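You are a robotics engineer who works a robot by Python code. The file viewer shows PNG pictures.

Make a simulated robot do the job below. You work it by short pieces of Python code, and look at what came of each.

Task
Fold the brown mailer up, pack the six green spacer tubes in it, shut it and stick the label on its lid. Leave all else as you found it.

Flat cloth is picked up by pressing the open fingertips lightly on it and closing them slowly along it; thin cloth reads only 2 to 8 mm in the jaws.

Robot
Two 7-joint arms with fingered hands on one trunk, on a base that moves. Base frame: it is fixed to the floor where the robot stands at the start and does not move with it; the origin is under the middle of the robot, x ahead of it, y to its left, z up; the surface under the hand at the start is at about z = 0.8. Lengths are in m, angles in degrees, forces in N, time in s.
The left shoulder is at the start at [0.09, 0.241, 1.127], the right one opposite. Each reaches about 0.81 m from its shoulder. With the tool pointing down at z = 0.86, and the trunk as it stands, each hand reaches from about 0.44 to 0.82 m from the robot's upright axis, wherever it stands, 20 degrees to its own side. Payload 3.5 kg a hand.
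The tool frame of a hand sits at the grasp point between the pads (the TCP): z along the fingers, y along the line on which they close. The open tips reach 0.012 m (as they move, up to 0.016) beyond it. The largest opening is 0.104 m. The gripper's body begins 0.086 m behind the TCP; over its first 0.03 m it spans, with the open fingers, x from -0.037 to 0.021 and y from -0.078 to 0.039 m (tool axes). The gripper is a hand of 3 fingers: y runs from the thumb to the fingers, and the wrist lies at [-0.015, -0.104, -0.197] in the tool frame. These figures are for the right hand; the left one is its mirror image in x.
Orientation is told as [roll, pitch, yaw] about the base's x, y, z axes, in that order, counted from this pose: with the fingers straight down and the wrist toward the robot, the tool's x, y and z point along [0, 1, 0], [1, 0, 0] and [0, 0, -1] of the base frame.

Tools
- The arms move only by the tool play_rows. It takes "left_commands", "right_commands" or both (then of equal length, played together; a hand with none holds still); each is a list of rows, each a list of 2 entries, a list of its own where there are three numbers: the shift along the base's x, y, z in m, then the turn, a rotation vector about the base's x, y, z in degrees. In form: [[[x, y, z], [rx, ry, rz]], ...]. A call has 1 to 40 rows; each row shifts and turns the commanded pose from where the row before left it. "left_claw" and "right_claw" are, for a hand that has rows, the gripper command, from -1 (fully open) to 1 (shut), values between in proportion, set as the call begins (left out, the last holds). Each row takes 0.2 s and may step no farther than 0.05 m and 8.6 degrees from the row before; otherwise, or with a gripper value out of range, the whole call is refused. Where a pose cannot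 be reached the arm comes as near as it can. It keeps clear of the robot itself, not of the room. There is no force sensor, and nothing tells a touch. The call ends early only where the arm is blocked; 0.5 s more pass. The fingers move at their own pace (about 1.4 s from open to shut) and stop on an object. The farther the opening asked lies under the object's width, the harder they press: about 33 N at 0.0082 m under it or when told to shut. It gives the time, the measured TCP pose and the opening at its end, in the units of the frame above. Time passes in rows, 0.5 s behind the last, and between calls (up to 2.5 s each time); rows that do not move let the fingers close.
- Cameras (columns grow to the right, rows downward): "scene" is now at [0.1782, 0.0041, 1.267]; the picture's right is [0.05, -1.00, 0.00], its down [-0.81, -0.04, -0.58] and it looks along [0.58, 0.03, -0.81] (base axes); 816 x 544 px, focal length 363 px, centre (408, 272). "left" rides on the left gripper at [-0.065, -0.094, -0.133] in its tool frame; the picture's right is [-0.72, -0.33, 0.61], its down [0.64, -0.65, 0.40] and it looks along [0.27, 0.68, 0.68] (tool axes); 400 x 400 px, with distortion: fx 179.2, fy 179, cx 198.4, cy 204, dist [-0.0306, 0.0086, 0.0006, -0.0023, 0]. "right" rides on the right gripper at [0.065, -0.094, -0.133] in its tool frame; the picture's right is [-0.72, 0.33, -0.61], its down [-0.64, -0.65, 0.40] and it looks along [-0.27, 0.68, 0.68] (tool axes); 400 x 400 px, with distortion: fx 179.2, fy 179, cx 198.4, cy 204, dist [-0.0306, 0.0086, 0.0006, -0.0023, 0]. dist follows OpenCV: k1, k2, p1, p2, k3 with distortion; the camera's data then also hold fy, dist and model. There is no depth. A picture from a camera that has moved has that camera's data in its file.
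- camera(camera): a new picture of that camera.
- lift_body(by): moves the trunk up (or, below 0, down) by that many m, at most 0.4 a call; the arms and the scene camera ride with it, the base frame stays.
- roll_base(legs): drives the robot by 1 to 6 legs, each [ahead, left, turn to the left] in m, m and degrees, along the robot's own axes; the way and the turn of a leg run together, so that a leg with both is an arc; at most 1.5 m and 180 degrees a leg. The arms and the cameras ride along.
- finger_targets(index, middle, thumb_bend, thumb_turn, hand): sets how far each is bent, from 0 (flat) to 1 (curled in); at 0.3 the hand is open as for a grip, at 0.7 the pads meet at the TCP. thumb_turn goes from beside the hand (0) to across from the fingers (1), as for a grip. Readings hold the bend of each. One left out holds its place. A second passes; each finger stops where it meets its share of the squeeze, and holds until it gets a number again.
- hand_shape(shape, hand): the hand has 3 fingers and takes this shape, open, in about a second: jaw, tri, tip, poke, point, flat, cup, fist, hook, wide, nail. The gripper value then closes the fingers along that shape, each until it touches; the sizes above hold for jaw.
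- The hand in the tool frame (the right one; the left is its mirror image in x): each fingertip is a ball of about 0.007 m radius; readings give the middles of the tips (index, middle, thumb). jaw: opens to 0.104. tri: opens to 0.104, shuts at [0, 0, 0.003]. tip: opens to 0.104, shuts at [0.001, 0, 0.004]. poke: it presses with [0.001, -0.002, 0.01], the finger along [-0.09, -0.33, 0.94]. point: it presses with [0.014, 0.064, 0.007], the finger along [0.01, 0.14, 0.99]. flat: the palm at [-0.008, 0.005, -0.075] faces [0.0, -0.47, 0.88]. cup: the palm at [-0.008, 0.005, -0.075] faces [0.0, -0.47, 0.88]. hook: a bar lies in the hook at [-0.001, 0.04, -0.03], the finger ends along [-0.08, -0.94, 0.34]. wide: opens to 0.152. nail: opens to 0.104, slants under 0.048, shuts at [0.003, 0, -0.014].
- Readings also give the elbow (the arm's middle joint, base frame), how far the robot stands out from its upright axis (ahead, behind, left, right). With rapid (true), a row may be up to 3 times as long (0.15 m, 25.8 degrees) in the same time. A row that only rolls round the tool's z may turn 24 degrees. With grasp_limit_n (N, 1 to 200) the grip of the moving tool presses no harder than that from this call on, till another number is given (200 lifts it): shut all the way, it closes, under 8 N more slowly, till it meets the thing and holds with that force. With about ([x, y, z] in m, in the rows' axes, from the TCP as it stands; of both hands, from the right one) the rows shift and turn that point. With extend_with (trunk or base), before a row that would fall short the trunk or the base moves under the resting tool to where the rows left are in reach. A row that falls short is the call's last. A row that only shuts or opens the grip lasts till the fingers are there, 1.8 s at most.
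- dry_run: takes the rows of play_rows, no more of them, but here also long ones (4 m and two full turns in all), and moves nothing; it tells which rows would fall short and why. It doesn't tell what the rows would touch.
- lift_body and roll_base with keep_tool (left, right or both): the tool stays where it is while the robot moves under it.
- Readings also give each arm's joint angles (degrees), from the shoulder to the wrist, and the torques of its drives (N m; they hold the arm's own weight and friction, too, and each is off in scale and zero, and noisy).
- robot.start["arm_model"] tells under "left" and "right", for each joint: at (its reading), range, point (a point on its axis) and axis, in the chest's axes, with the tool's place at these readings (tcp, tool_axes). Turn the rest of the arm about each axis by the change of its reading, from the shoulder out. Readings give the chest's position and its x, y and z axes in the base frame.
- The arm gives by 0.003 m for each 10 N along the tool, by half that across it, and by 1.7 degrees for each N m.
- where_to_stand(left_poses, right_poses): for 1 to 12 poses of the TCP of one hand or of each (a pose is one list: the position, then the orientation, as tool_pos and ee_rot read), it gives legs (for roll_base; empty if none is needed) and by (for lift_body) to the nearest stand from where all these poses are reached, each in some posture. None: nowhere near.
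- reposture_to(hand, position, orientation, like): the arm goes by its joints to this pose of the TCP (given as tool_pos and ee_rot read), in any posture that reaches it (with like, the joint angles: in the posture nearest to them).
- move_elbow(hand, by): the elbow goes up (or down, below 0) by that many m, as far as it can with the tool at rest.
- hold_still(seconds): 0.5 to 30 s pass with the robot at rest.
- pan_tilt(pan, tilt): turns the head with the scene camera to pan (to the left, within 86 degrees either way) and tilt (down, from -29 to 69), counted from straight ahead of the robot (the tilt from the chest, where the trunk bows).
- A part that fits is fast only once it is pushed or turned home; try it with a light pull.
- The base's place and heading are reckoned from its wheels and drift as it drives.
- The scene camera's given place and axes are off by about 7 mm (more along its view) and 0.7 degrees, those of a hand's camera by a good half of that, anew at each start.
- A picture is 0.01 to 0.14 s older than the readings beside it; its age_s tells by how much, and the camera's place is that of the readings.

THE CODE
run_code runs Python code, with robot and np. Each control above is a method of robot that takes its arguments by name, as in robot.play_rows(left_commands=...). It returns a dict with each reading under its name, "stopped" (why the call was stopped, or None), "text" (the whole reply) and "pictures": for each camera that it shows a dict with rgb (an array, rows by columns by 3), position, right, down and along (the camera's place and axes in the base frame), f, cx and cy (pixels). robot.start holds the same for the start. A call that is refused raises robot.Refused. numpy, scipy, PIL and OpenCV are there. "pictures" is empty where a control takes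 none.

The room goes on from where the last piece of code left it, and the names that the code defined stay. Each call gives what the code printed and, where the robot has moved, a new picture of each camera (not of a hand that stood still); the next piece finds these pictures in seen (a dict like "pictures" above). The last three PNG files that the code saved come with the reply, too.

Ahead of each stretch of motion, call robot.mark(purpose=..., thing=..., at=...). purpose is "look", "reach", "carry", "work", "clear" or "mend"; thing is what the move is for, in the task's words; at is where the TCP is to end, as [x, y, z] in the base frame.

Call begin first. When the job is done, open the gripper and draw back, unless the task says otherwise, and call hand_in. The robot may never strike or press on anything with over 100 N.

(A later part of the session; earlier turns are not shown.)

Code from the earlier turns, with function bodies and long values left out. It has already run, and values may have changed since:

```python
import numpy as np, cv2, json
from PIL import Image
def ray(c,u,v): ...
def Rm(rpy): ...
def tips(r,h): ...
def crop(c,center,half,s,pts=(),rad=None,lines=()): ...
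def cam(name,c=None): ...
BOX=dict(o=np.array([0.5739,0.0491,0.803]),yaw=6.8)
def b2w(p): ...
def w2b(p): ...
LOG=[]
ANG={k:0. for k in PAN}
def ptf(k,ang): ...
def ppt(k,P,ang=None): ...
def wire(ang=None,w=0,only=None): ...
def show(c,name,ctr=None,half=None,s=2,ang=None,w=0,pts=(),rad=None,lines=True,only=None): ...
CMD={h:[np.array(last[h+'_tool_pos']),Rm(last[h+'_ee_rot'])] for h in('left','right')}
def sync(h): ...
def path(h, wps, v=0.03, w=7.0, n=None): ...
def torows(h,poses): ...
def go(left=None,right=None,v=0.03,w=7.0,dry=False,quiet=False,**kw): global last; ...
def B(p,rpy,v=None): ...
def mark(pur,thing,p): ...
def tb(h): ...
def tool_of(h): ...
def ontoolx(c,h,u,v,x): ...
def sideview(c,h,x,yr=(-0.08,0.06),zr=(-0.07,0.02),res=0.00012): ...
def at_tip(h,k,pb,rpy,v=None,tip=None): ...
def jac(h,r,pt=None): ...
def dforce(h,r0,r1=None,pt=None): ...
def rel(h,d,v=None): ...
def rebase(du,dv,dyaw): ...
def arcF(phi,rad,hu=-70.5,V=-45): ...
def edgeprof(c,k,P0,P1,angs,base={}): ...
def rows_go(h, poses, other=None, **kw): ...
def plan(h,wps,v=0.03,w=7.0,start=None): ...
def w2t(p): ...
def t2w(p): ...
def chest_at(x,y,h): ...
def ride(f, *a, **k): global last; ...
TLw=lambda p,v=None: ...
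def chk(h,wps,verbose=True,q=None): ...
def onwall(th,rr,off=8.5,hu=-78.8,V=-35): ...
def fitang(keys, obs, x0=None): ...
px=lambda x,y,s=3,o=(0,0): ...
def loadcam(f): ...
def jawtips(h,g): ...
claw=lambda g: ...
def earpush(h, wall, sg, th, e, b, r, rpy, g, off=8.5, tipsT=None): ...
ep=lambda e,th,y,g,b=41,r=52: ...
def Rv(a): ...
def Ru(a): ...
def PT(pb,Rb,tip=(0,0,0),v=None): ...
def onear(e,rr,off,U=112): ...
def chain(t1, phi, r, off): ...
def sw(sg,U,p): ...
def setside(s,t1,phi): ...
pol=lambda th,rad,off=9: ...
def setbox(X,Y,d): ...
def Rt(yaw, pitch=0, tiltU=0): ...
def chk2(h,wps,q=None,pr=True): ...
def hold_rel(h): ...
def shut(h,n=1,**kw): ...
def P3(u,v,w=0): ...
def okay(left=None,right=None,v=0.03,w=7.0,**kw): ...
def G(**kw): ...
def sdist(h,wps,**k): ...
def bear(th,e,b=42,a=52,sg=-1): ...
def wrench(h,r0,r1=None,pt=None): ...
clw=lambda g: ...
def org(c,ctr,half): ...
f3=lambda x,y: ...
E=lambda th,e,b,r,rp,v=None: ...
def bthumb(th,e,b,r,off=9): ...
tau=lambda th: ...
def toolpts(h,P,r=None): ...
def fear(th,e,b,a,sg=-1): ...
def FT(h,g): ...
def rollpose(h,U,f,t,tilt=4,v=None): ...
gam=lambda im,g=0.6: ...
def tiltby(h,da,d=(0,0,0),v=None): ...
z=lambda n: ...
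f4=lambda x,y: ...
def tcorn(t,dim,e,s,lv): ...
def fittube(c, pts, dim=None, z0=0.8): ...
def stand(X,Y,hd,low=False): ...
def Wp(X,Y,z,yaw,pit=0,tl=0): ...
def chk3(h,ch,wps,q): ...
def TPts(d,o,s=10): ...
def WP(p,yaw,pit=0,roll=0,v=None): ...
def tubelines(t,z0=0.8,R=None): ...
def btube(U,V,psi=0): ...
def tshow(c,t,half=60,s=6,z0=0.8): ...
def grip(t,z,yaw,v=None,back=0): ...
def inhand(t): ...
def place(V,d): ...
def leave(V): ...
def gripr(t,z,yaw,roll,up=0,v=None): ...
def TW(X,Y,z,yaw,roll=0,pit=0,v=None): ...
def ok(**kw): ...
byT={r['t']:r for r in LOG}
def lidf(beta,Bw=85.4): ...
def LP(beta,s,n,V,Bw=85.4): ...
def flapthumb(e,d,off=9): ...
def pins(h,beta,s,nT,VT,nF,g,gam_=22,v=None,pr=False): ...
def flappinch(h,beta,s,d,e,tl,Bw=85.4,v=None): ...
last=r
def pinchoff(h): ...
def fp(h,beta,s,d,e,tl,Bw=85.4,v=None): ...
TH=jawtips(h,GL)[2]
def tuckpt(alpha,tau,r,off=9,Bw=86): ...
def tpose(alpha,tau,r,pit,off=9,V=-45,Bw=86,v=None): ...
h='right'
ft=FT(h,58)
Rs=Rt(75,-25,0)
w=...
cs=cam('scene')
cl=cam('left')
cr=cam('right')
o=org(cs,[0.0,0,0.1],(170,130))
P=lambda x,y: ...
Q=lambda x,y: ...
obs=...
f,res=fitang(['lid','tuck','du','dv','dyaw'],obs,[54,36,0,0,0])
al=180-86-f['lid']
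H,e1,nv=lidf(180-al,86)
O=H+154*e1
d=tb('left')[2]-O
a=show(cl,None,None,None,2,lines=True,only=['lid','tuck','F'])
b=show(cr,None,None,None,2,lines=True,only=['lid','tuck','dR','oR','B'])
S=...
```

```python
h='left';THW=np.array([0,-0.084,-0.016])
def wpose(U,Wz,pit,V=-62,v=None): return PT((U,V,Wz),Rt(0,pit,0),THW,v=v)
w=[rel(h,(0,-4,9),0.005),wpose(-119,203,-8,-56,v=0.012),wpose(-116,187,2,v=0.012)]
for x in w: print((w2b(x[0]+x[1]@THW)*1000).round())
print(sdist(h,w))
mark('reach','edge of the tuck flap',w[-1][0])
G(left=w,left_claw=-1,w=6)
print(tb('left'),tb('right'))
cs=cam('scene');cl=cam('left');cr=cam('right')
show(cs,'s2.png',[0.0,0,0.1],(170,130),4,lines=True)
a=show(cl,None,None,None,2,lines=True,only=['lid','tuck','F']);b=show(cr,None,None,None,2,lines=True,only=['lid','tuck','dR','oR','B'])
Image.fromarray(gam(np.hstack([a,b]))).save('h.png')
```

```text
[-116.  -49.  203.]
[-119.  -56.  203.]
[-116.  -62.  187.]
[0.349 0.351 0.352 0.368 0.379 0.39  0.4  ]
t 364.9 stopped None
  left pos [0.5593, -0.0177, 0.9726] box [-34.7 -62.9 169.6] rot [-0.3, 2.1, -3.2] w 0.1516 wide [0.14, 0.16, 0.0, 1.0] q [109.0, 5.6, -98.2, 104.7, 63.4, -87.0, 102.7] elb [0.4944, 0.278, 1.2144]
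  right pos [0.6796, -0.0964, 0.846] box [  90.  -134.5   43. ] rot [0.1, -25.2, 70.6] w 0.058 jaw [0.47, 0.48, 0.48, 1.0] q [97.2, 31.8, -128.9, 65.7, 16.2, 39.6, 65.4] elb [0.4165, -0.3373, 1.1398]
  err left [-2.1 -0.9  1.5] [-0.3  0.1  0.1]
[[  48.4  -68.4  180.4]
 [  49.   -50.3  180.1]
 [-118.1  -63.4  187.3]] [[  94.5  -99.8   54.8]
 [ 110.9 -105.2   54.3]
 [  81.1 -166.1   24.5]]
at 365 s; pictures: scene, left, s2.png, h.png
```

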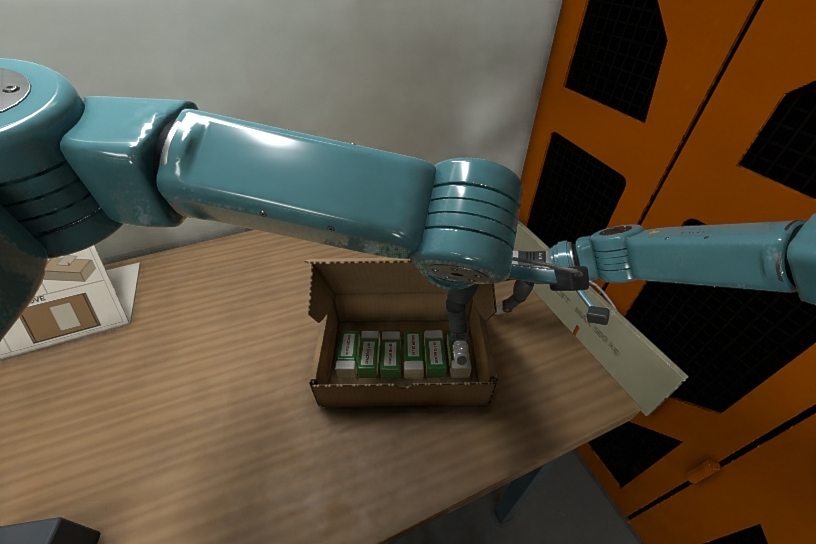

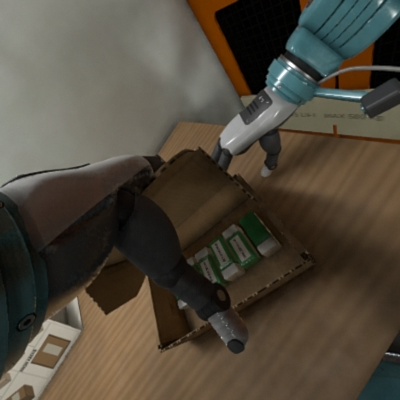

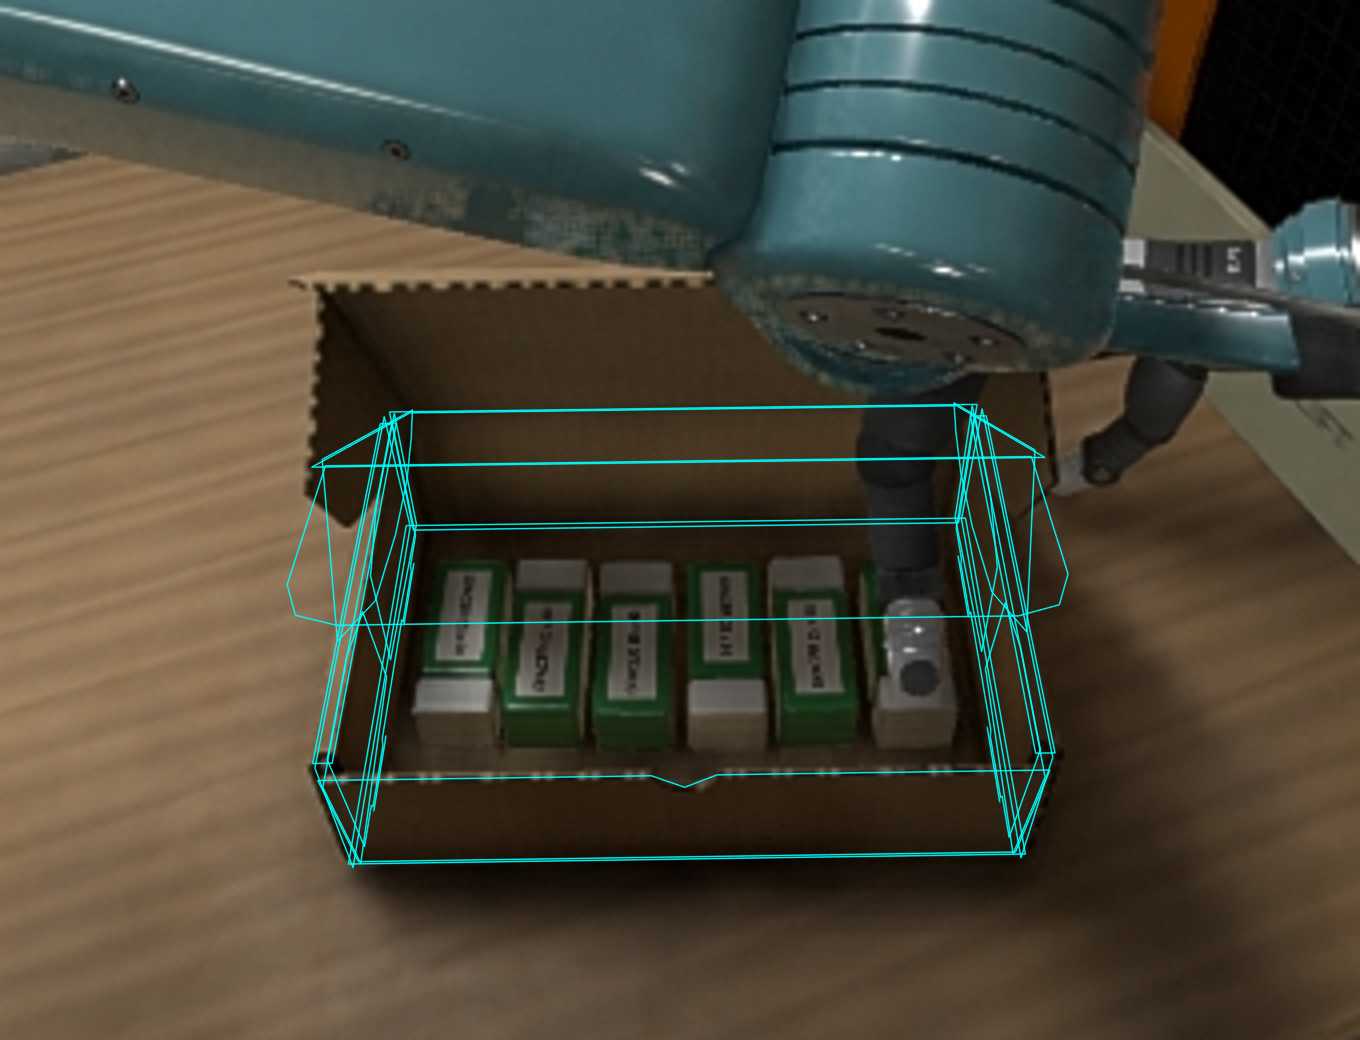

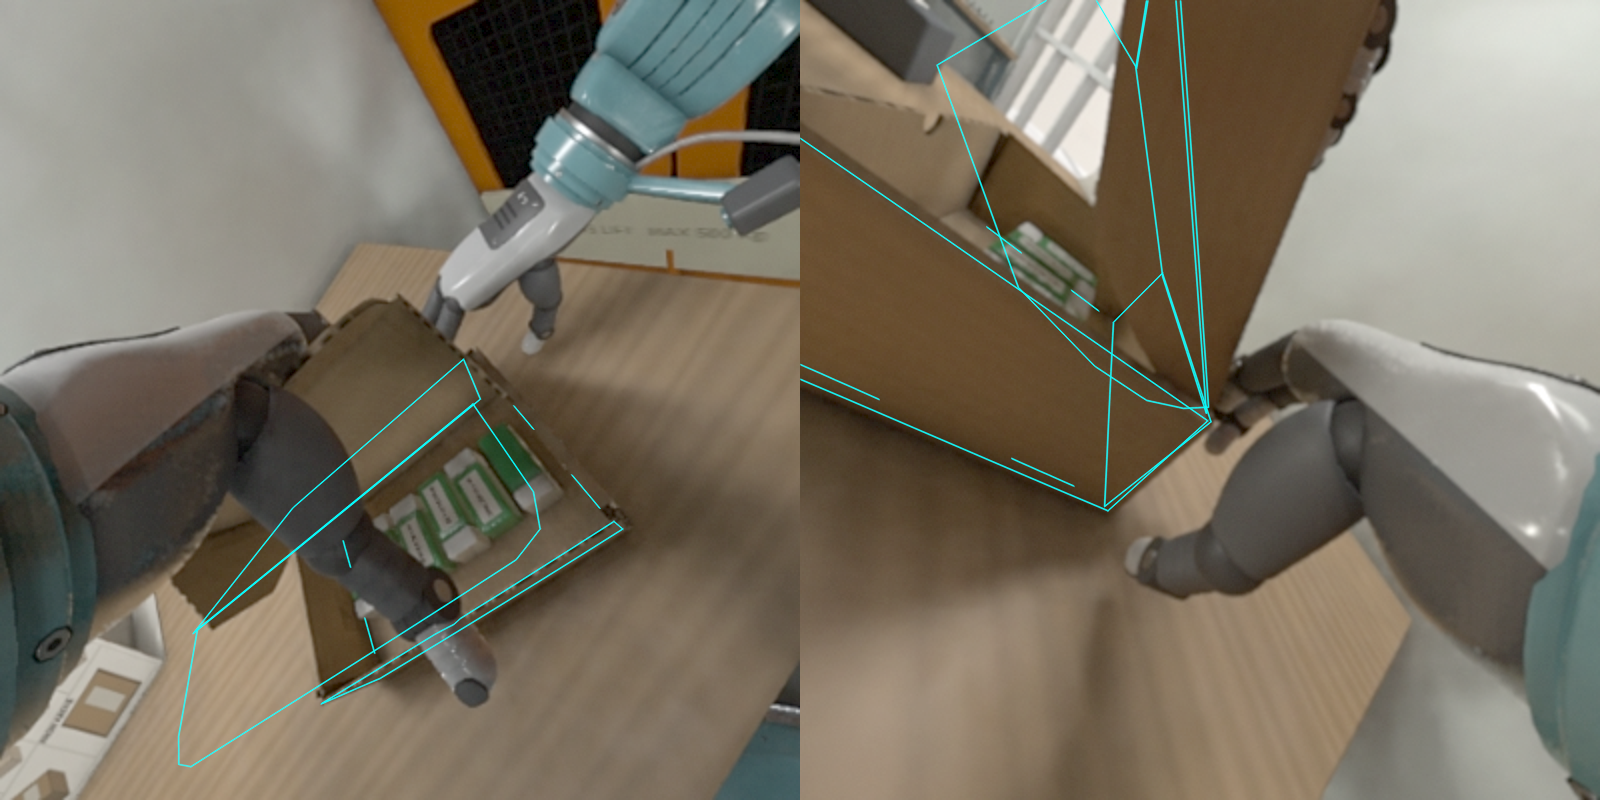

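```python
o=org(cs,[0.0,0,0.1],(170,130));P=lambda x,y:np.array(px(x,y,4,o))
obs=[(cs,'dL',(277,178,-3),P(305,493)),(cs,'dL',(220,178,-1.5),P(348,526)),(cs,'tuck',(373,93,-1.5),P(335,285)),(cl,'dL',(277,178,-1.5),Q(170,578)),(cl,'dL',(220,178,-1.5),Q(211,630)),(cr,'dR',(220,-178,-3),Q(296,212))]
f,res=fitang(['lid','tuck','dL'],obs,[25,30,85]);print(f,res);ANG.update(f)
im=show(cs,None,[0.0,0,0.1],(130,90),6,lines=True,only=['lid','tuck','dL','dR','sL','sR']);Image.fromarray(gam(im)).save('s2.png')
a=crop(cl,(180,230),(110,110),4,lines=wire(only=['lid','tuck','dL','dR']));b=crop(cr,(200,120),(110,110),4,lines=wire(only=['lid','tuck','dR','sR']))
Image.fromarray(gam(np.hstack([a,b]))).save('h.png')
print((ppt('tuck',[(305.7,0,-1.5),(373,0,-1.5)])*1000).round(),dforce('left',[r for r in LOG if r['t']==363.2][0]))
```

```text
{'lid': np.float64(25.8), 'tuck': np.float64(38.8), 'dL': np.float64(76.3)} [ -8.4 -10.4  -7.2  -5.3  -0.    0.   10.6  22.5  22.7 -18.4   9.4  -2.8]
[[ 27.   0. 214.]
 [-32.   0. 247.]] [-0.6 -0.3  2.9]
at 365 s; pictures: s2.png, h.png
```

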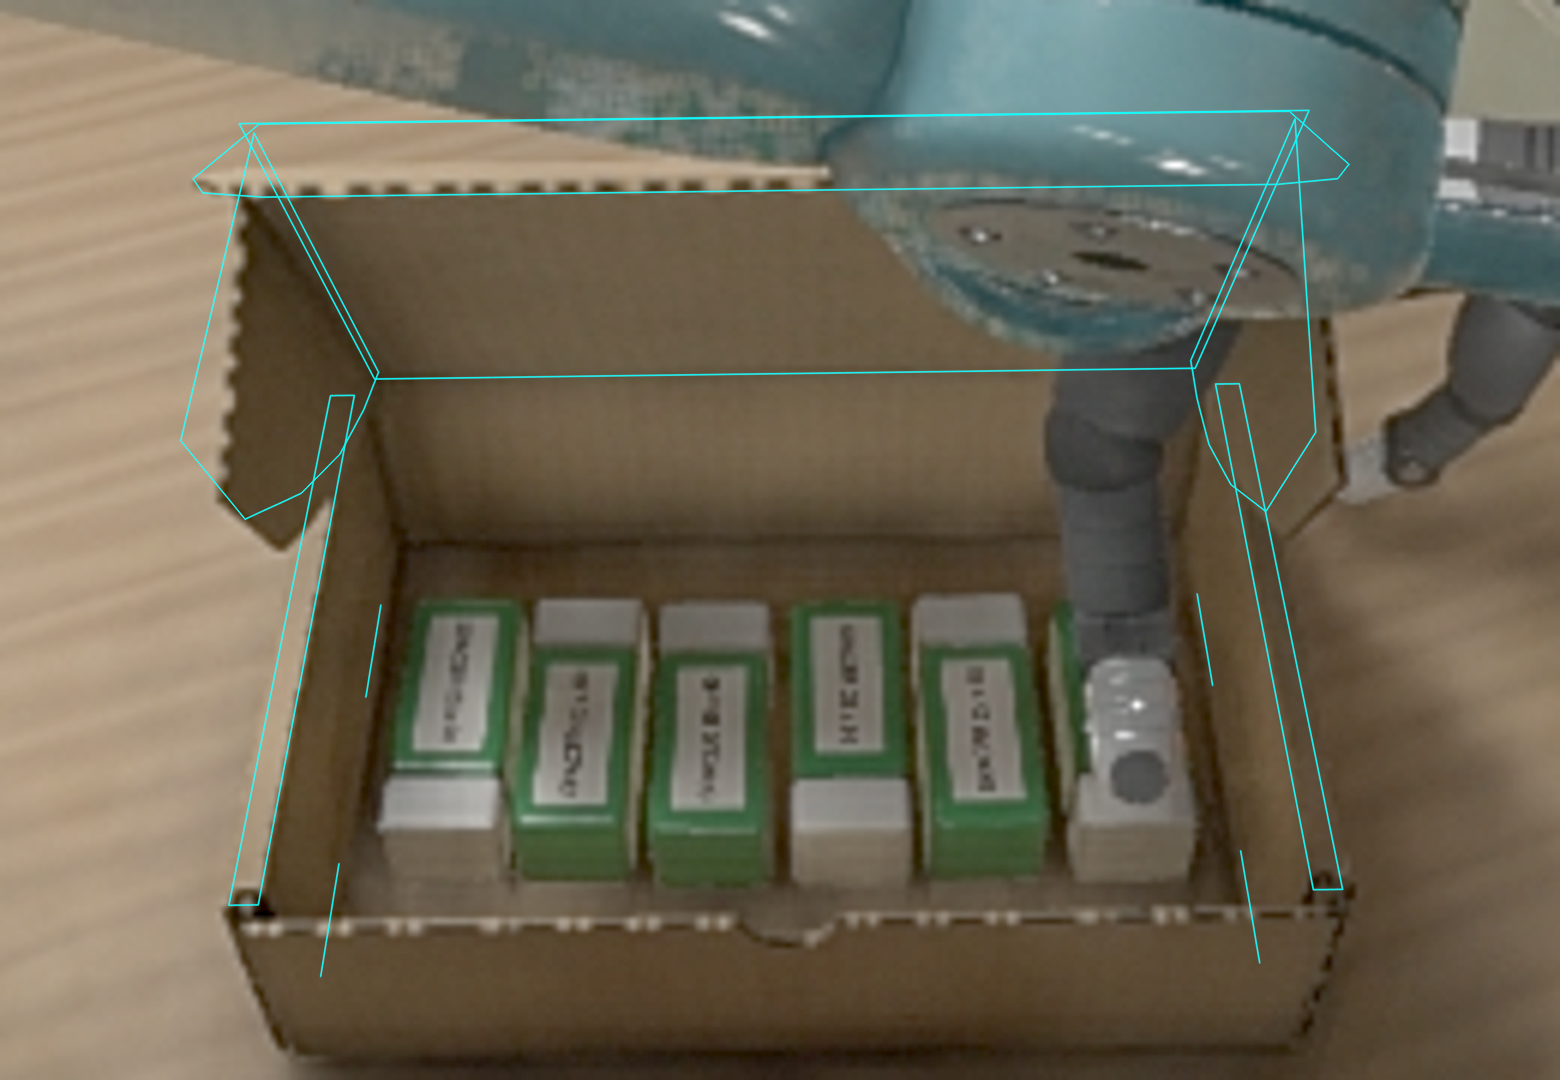

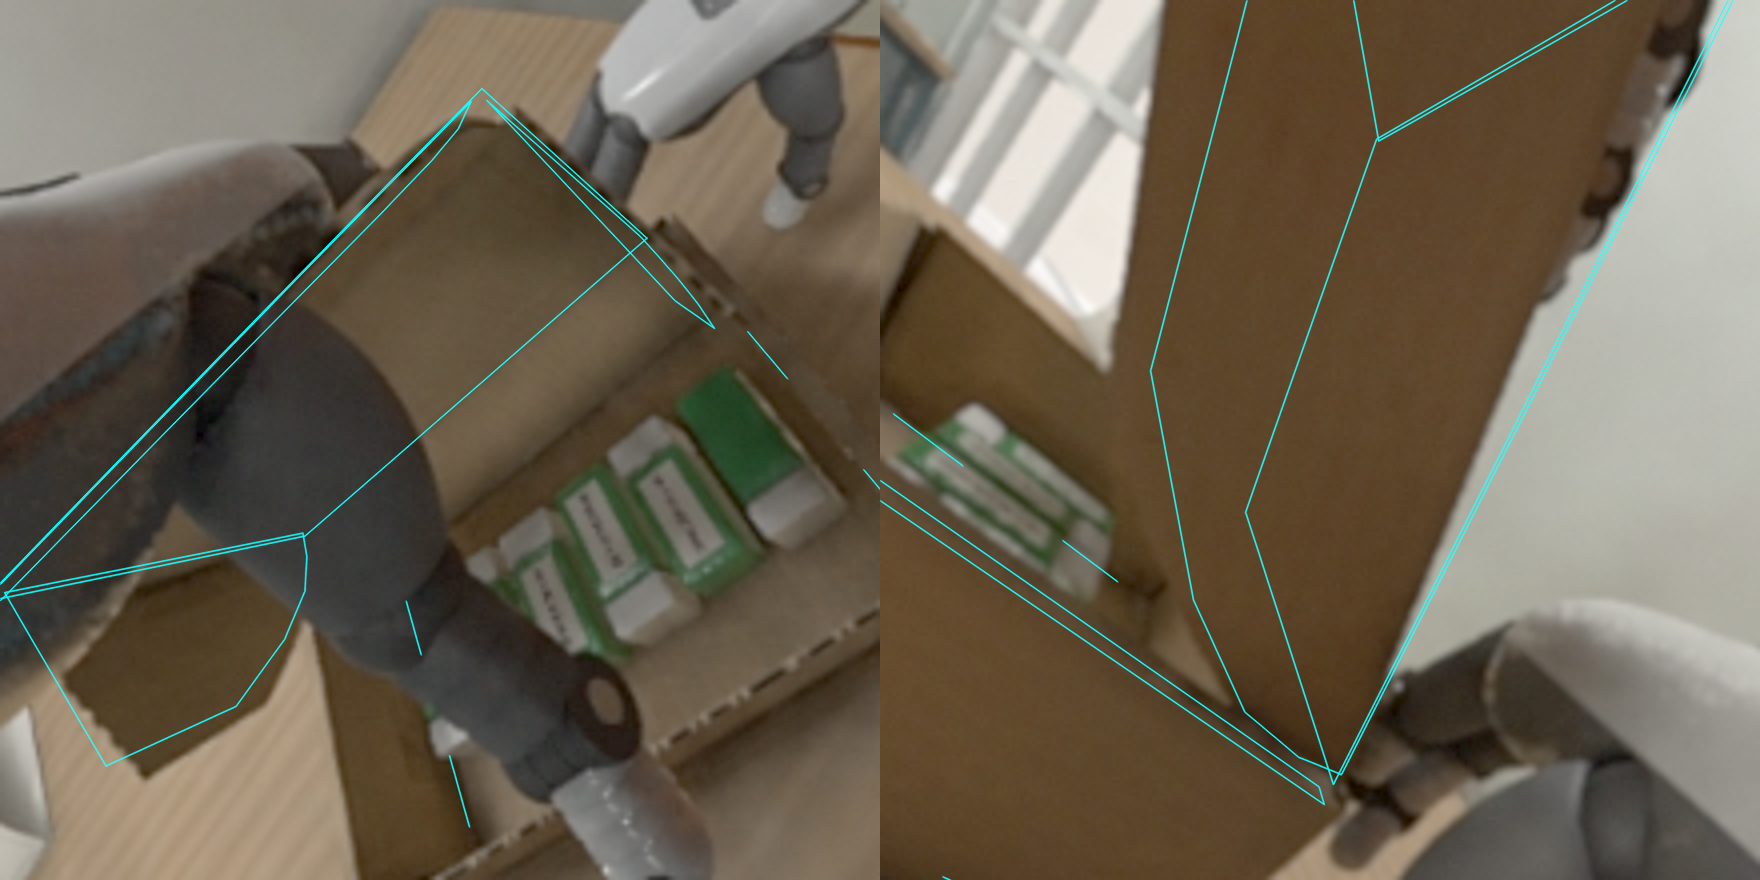

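```python
o=org(cs,[0.0,0,0.1],(130,90));P=lambda x,y:np.array(px(x,y,6,o))
obs=[(cs,'dL',(277,178,-3),P(217,500)),(cs,'dL',(220,178,-1.5),P(283,550)),(cs,'dR',(277,-178,-3),P(1345,490)),(cs,'tuck',(373,93,-1.5),P(262,190)),(cl,'dL',(277,178,-1.5),np.array(px(145,778,4,(70,120)))),(cl,'dL',(220,178,-1.5),np.array(px(270,700,4,(70,120)))),(cr,'dR',(220,-178,-3),np.array(px(232,375,4,(90,10))))]
f,res=fitang(['lid','tuck','dL','dR'],obs,[30,30,85,85]);print(f,res);ANG.update(f)
im=show(cs,None,[0.0,0,0.1],(130,90),6,lines=True,only=['lid','tuck','dL','dR','sL','sR']);Image.fromarray(gam(im)).save('s2.png')
a=crop(cl,(180,230),(110,110),4,lines=wire(only=['lid','tuck','dL','dR']));b=crop(cr,(200,120),(110,110),4,lines=wire(only=['lid','tuck','dR','sR']))
Image.fromarray(gam(np.hstack([a,b]))).save('h.png')
E=ppt('tuck',[(305.7,0,-1.5),(373,0,-1.5)]);print((E*1000).round())
print('in tool',((b2w(E)-last['left_tool_pos'])@Rm(last['left_ee_rot'])*1000).round())
```

```text
{'lid': np.float64(30.0), 'tuck': np.float64(26.1), 'dL': np.float64(86.1), 'dR': np.float64(87.0)} [ 0.2 -1.2  0.6 -0.1 -1.9 -1.9 -1.3  0.1  0.3 -0.5 -1.2  1.2 -0.1  4.7]
[[ 16.   0. 210.]
 [-37.   0. 251.]]
in tool [[ 63.  50. -42.]
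 [ 62.  -5. -82.]]
at 365 s; pictures: s2.png, h.png
```

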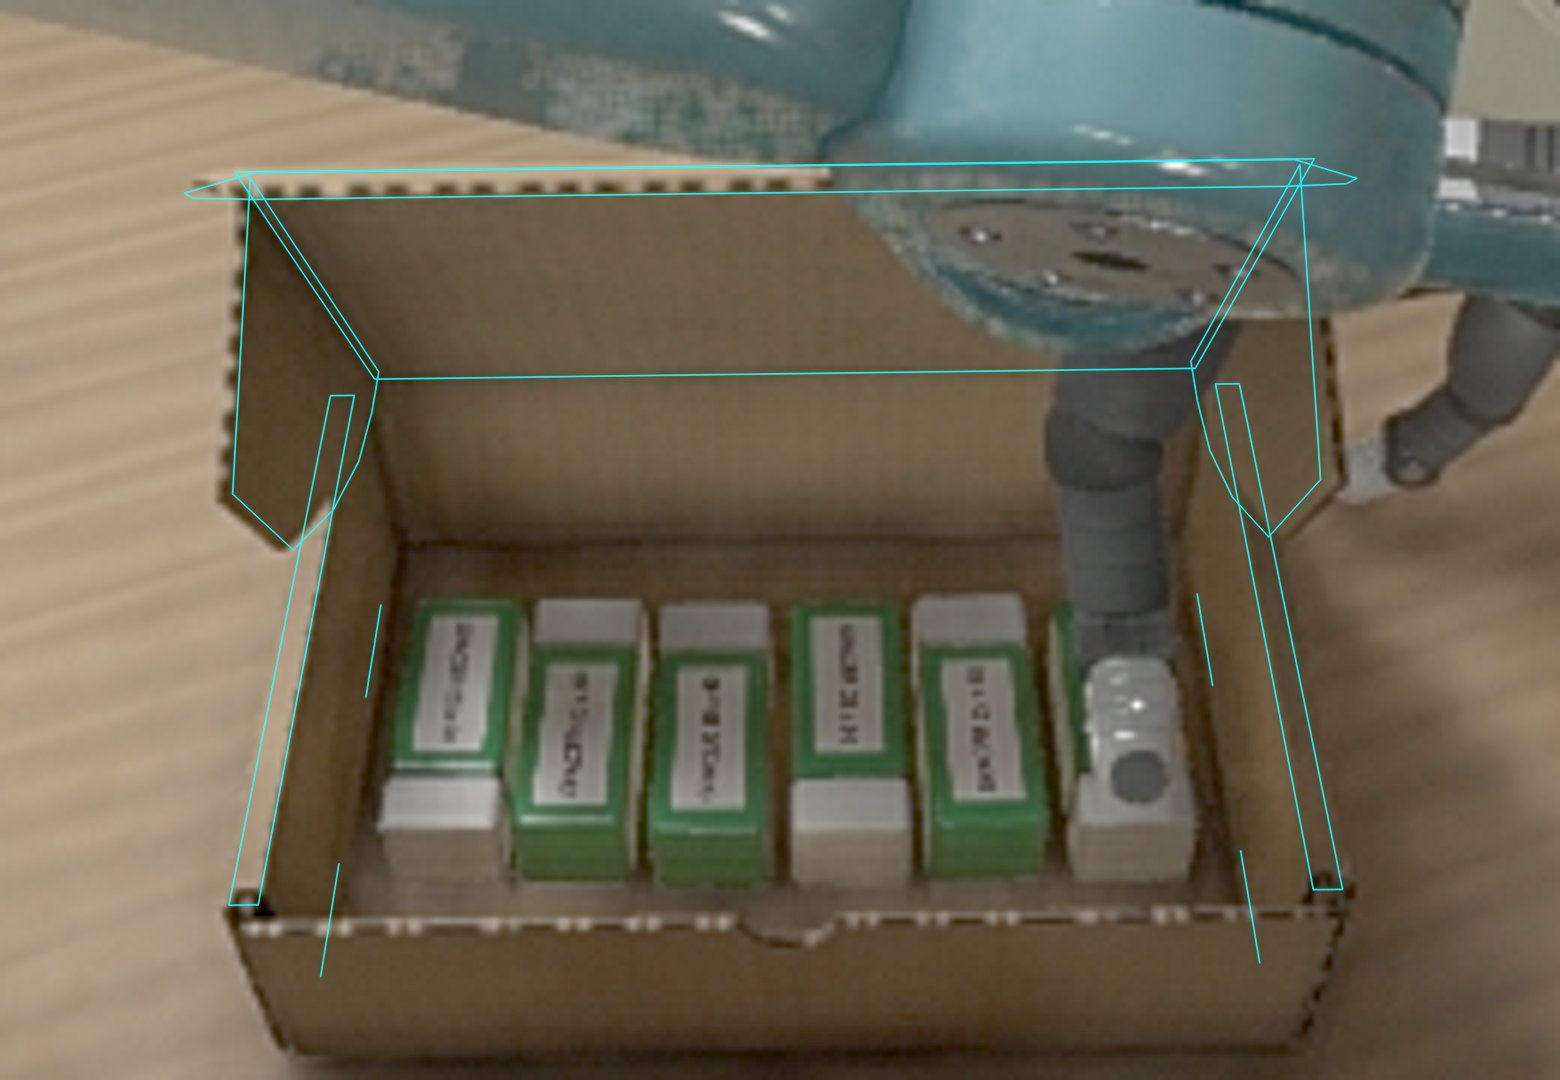

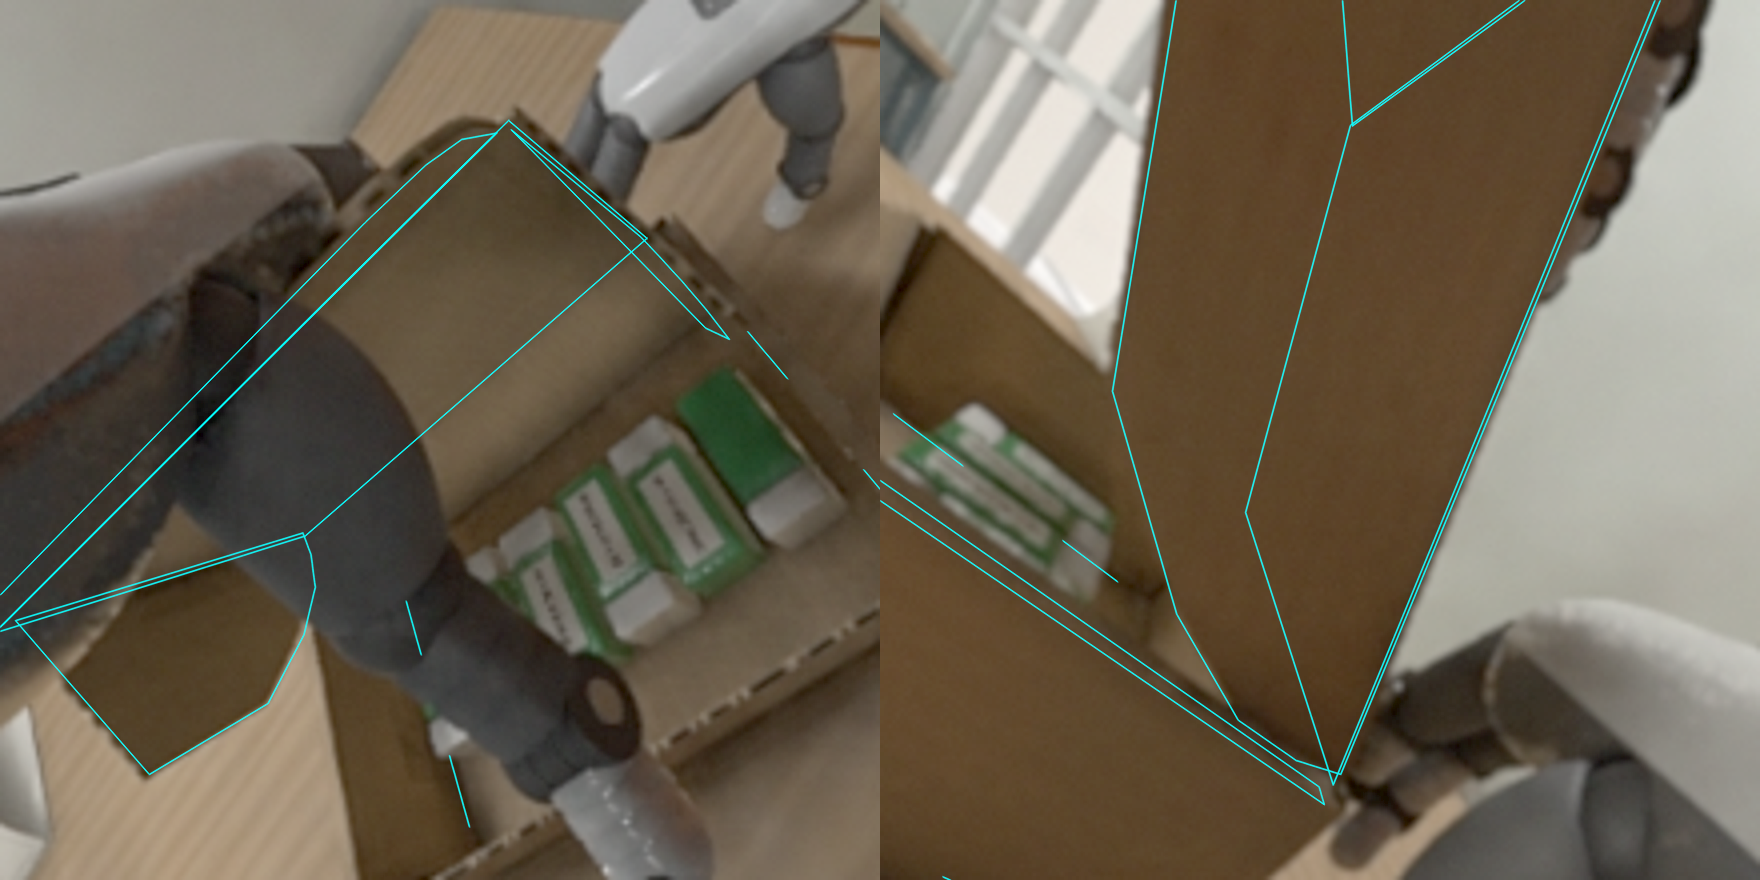

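```python
import inspect
print(ANG, BOX)
print('THW',THW,'TH',TH)
cs=cam('scene'); cl=cam('left'); cr=cam('right')
from PIL import Image
Image.fromarray(cs['rgb']).resize((1632,1088),Image.LANCZOS).save('s.png')
Image.fromarray(cl['rgb']).resize((1000,1000),Image.LANCZOS).save('l.png')
Image.fromarray(cr['rgb']).resize((1000,1000),Image.LANCZOS).save('r.png')
```

```text
{'base': 0.0, 'F': np.float64(84.8), 'B': 86, 'lid': np.float64(30.0), 'tuck': np.float64(26.1), 'eBL': 90, 'eFL': 90, 'dL': np.float64(86.1), 'oL': 90, 'sL': 90.0, 'iL': 90.0, 'eBR': 90, 'eFR': 90, 'dR': np.float64(87.0), 'oR': 90, 'sR': 90.0, 'iR': 90.0} {'o': array([0.59752237, 0.04306894, 0.803     ]), 'yaw': np.float64(-3.3000000000000003)}
THW [ 0.    -0.084 -0.016] TH [ 0.    -0.04   0.003]
at 365 s; pictures: s.png, l.png, r.png
```

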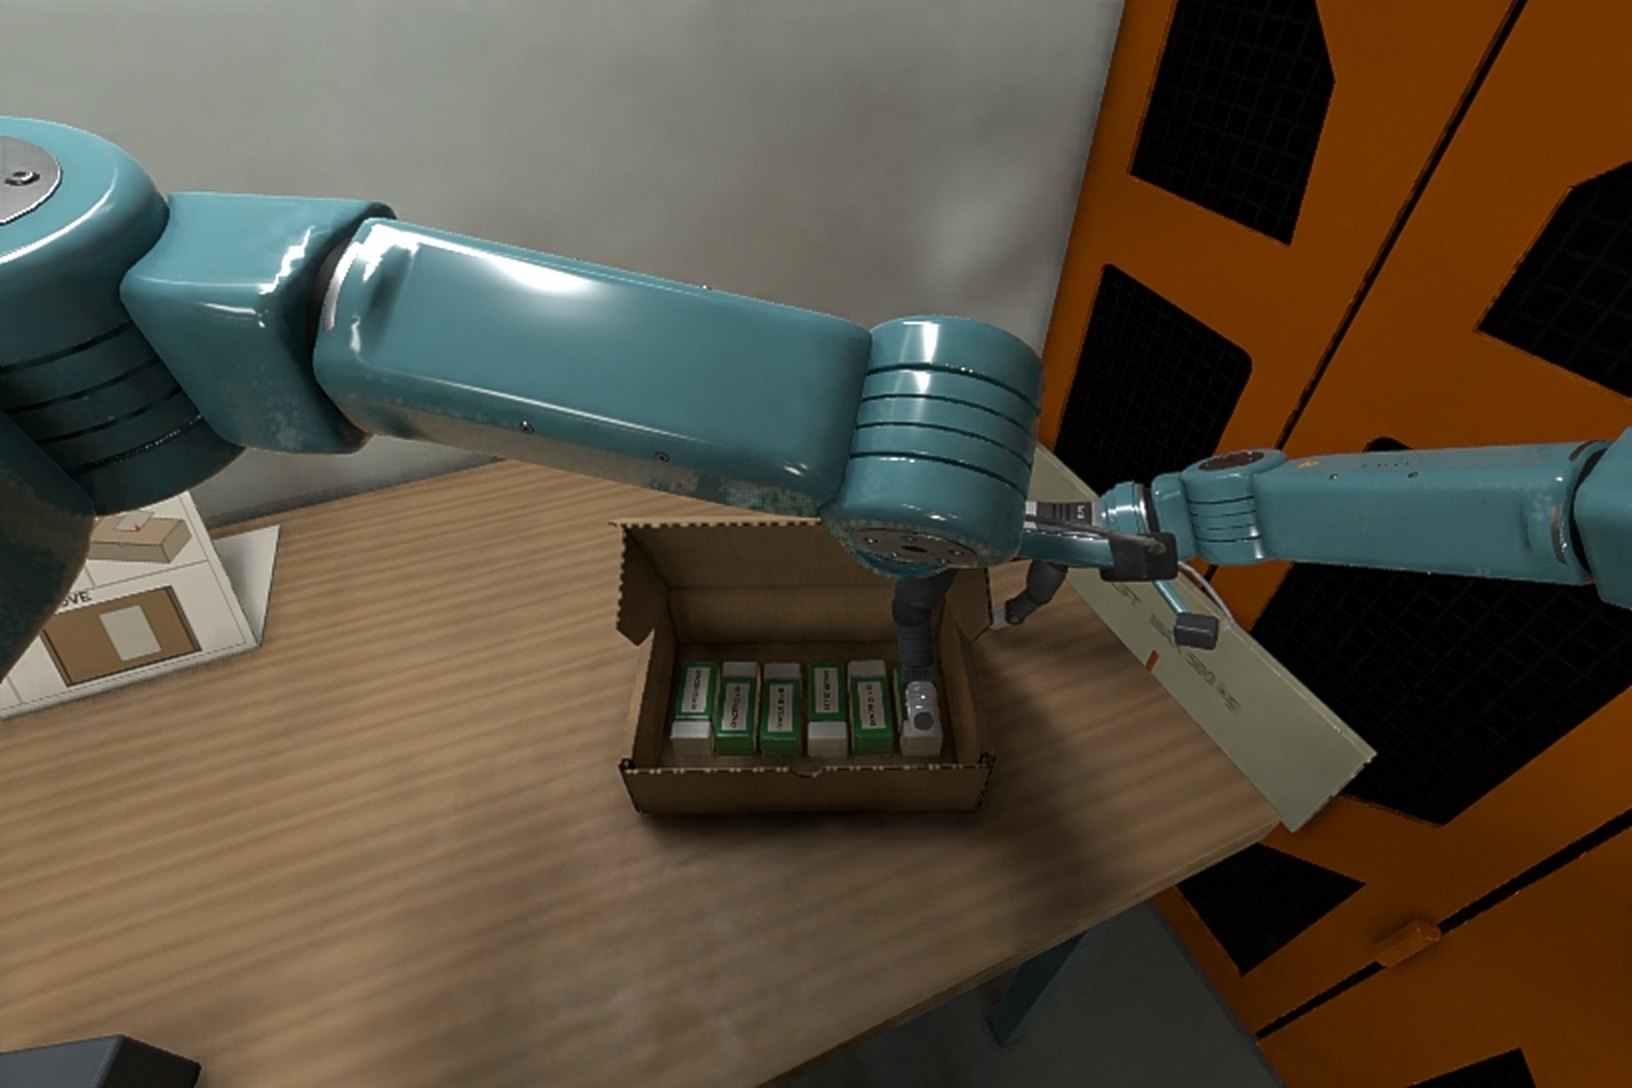

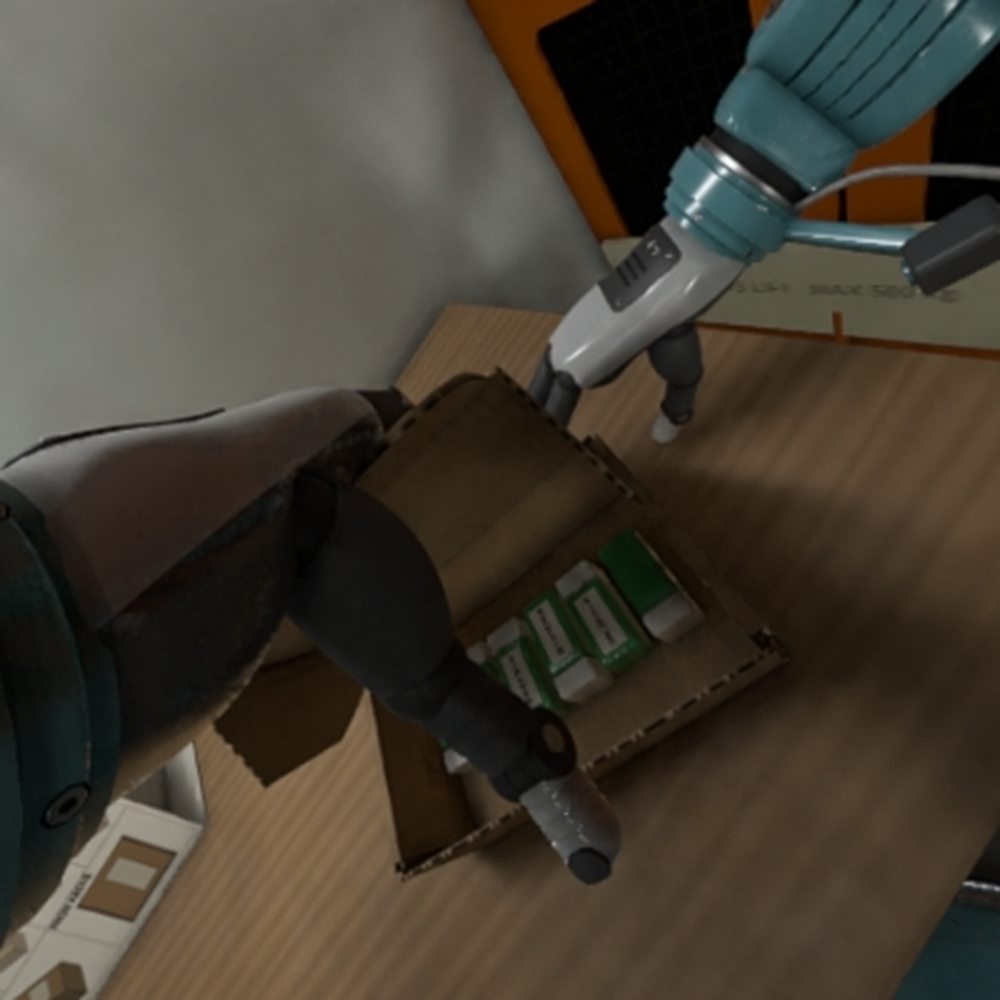

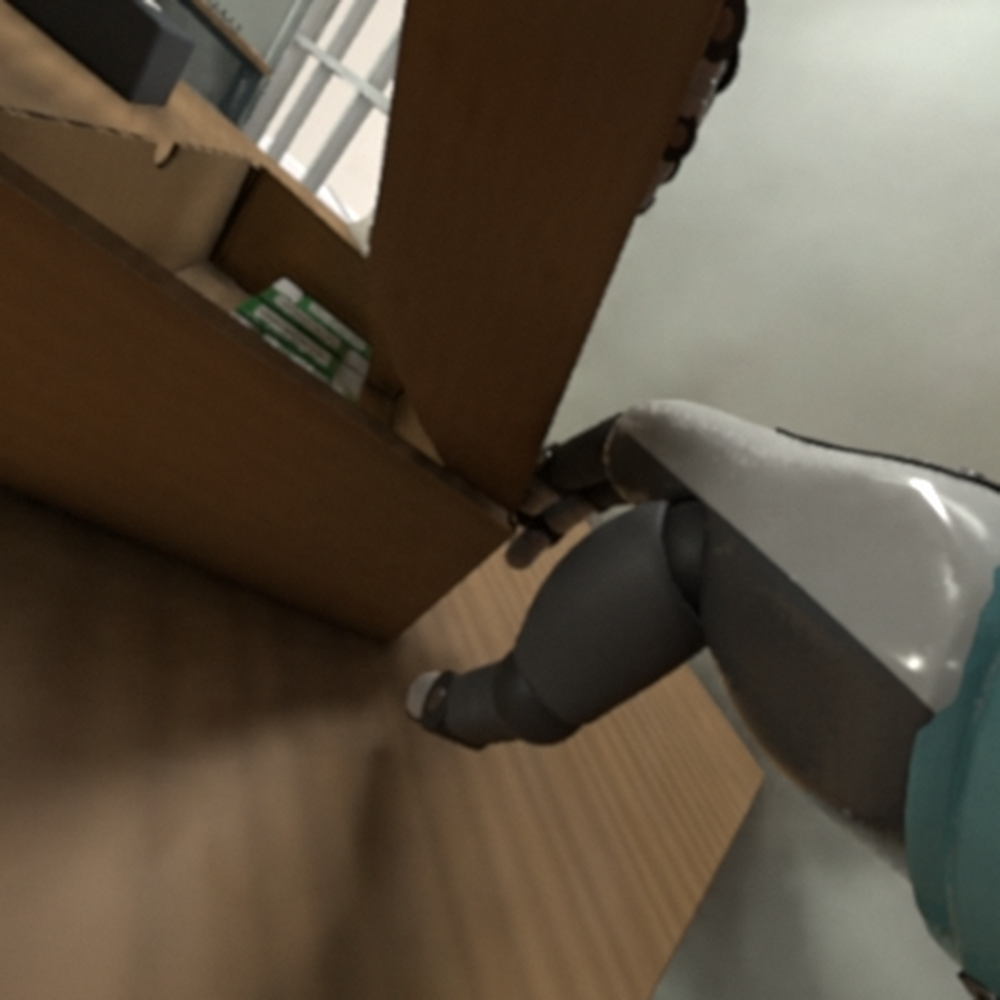

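```python
print(tb('left')); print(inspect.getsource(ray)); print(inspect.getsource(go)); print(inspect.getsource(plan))
p0,R0=CMD['left']
def tool_on_x(c,uv,x=0.0):
    o=np.array(c['position']);d=ray(c,uv)
    d=d[1] if isinstance(d,tuple) else d
    d=np.array(d).ravel()
    ot=R0.T@(o-p0);dt=R0.T@d
    t=(x-ot[0])/dt[0];return ((ot+t*dt)*1000).round(1)
for nm,uv in [('tip',(585,850)),('dj',(545,770)),('mj',(450,690)),('mid',(370,590)),('base',(325,510))]:
    print(nm,tool_on_x(cl,np.array(uv)/2.5))
Image.fromarray(gam(cl['rgb'])).resize((1200,1200),Image.LANCZOS).save('l.png')
```

```text
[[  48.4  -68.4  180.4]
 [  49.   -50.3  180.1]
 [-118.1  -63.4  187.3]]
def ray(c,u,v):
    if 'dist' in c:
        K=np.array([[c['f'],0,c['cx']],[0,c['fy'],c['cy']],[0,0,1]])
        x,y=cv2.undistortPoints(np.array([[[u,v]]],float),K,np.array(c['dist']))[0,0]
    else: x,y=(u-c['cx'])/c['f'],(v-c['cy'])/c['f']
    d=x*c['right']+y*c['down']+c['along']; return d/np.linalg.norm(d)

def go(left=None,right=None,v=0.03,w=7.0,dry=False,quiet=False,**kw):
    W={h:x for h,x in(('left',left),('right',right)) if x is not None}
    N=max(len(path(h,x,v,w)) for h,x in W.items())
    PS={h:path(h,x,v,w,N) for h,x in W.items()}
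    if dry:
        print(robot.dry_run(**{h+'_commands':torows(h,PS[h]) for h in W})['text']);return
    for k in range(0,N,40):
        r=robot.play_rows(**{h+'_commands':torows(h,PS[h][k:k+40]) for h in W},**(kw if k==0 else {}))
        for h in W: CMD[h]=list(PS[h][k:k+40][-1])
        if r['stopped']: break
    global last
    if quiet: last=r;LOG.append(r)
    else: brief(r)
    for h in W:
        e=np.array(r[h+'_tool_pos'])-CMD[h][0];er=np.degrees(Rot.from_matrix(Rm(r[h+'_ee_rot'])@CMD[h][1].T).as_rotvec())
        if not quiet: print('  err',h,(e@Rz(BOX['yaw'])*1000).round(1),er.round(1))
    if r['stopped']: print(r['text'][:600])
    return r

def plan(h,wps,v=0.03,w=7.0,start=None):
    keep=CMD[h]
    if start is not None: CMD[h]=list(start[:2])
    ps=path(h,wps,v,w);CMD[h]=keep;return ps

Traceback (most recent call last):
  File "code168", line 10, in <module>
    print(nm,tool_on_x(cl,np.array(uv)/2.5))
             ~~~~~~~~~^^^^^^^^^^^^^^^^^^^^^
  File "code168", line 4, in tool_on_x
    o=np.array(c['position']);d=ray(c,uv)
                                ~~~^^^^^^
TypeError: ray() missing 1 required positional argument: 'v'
at 365 s; pictures: none, as the robot has not moved
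```

```python
def tool_on_x(c,uv,x=0.0):
    o=np.array(c['position']);d=ray(c,*uv)
    ot=R0.T@(o-p0);dt=R0.T@d
    t=(x-ot[0])/dt[0];return ((ot+t*dt)*1000).round(1)
for nm,uv in [('tip',(585,850)),('dj',(545,770)),('mj',(450,690)),('mid',(370,590)),('base',(325,510))]:
    print(nm,tool_on_x(cl,np.array(uv)/2.5))
Image.fromarray(gam(cl['rgb'])).resize((1200,1200),Image.LANCZOS).save('l.png')
```

```text
tip [  0.  -89.3 -15.9]
dj [  0.  -70.6 -20.1]
mj [  0.  -51.9 -49.6]
mid [  0.  -27.8 -69.8]
base [  0.   -4.2 -80.8]
at 365 s; pictures: l.png
```

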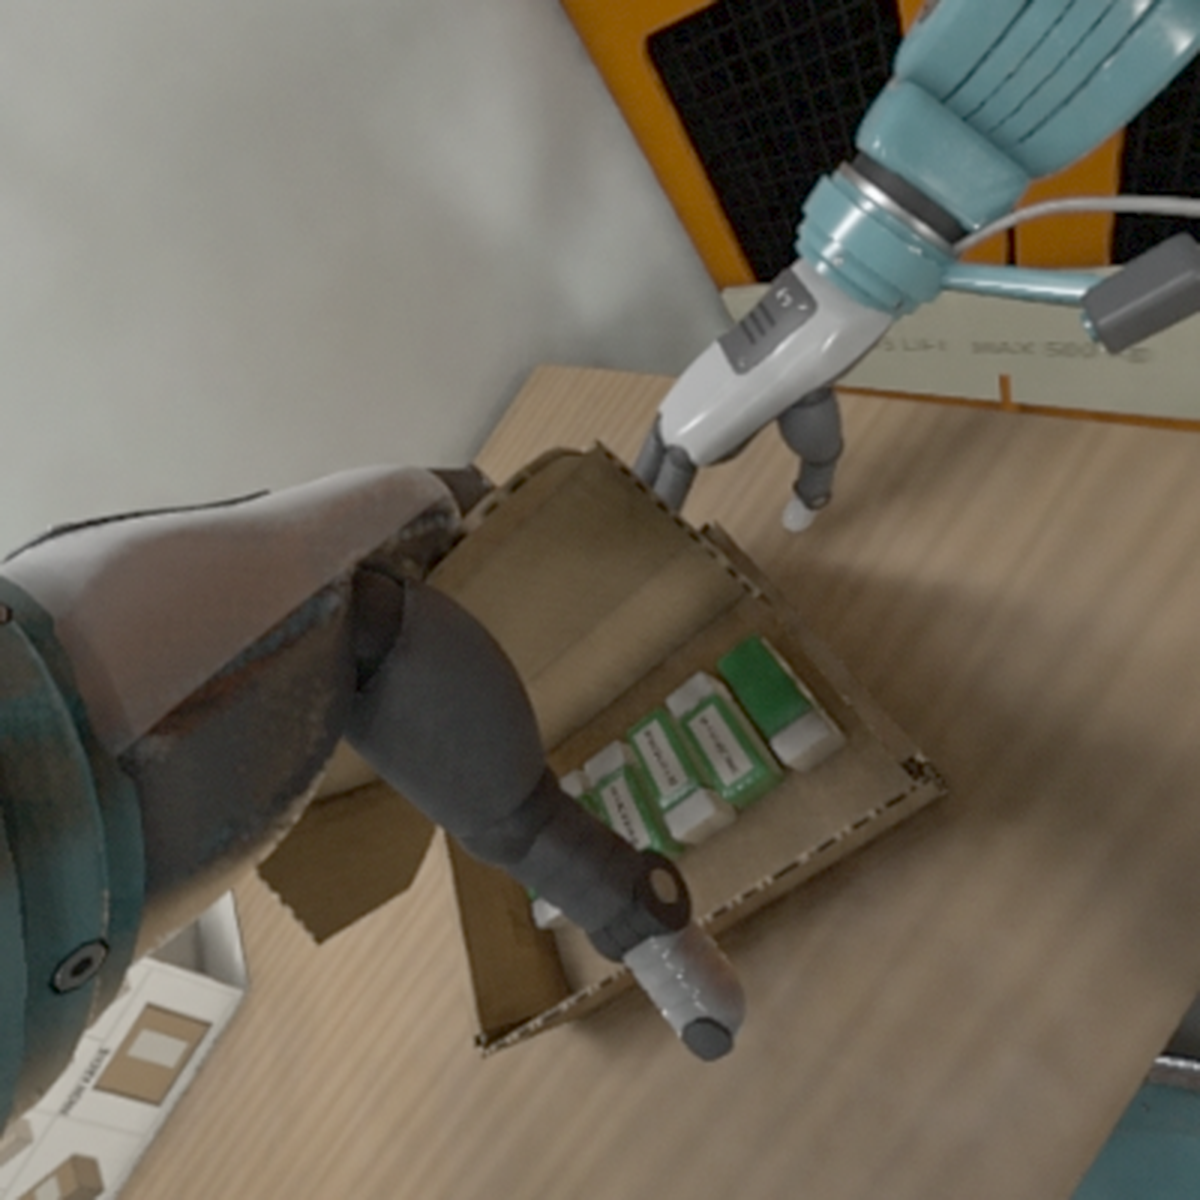

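```python
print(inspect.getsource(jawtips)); print(FT)
def t_on_x(h,c,uv,x=0.0):
    p0,R0=CMD[h];o=np.array(c['position']);d=ray(c,*uv)
    ot=R0.T@(o-p0);dt=R0.T@d
    t=(x-ot[0])/dt[0];return ((ot+t*dt)*1000).round(1)
for nm,uv in [('tip',(425,697)),('dj',(450,705)),('mj',(530,695)),('mid',(615,600)),('base',(690,560))]:
    print(nm,t_on_x('right',cr,np.array(uv)/2.5))
print((CMD['right'][1].T@(tips(last,'right')-CMD['right'][0]).T).T*1000)
print((CMD['left'][1].T@(tips(last,'left')-CMD['left'][0]).T).T*1000)
FW=np.array([0,0.084,-0.013])
def fpose(alpha,s,n,pit,F,V=-59,v=None): return PT(LP(180-alpha,s,-n,V,86),Rt(0,pit,0),F,v=v)
print(LP(180-64,114,-15,-59,86),LP(180-64,114,15,-59,86))
Image.fromarray(gam(cr['rgb'])).resize((1200,1200),Image.LANCZOS).save('r.png')
```

```text
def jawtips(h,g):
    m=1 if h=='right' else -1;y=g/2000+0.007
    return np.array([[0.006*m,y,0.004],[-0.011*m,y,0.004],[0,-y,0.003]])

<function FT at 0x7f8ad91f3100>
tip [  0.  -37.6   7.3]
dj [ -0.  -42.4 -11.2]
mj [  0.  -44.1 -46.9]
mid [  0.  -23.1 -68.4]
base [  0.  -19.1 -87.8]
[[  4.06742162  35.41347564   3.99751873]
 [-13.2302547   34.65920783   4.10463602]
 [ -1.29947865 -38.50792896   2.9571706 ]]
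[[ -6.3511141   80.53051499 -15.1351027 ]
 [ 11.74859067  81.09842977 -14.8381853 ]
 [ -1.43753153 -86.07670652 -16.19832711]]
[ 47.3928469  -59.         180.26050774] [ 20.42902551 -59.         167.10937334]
at 365 s; pictures: r.png
```

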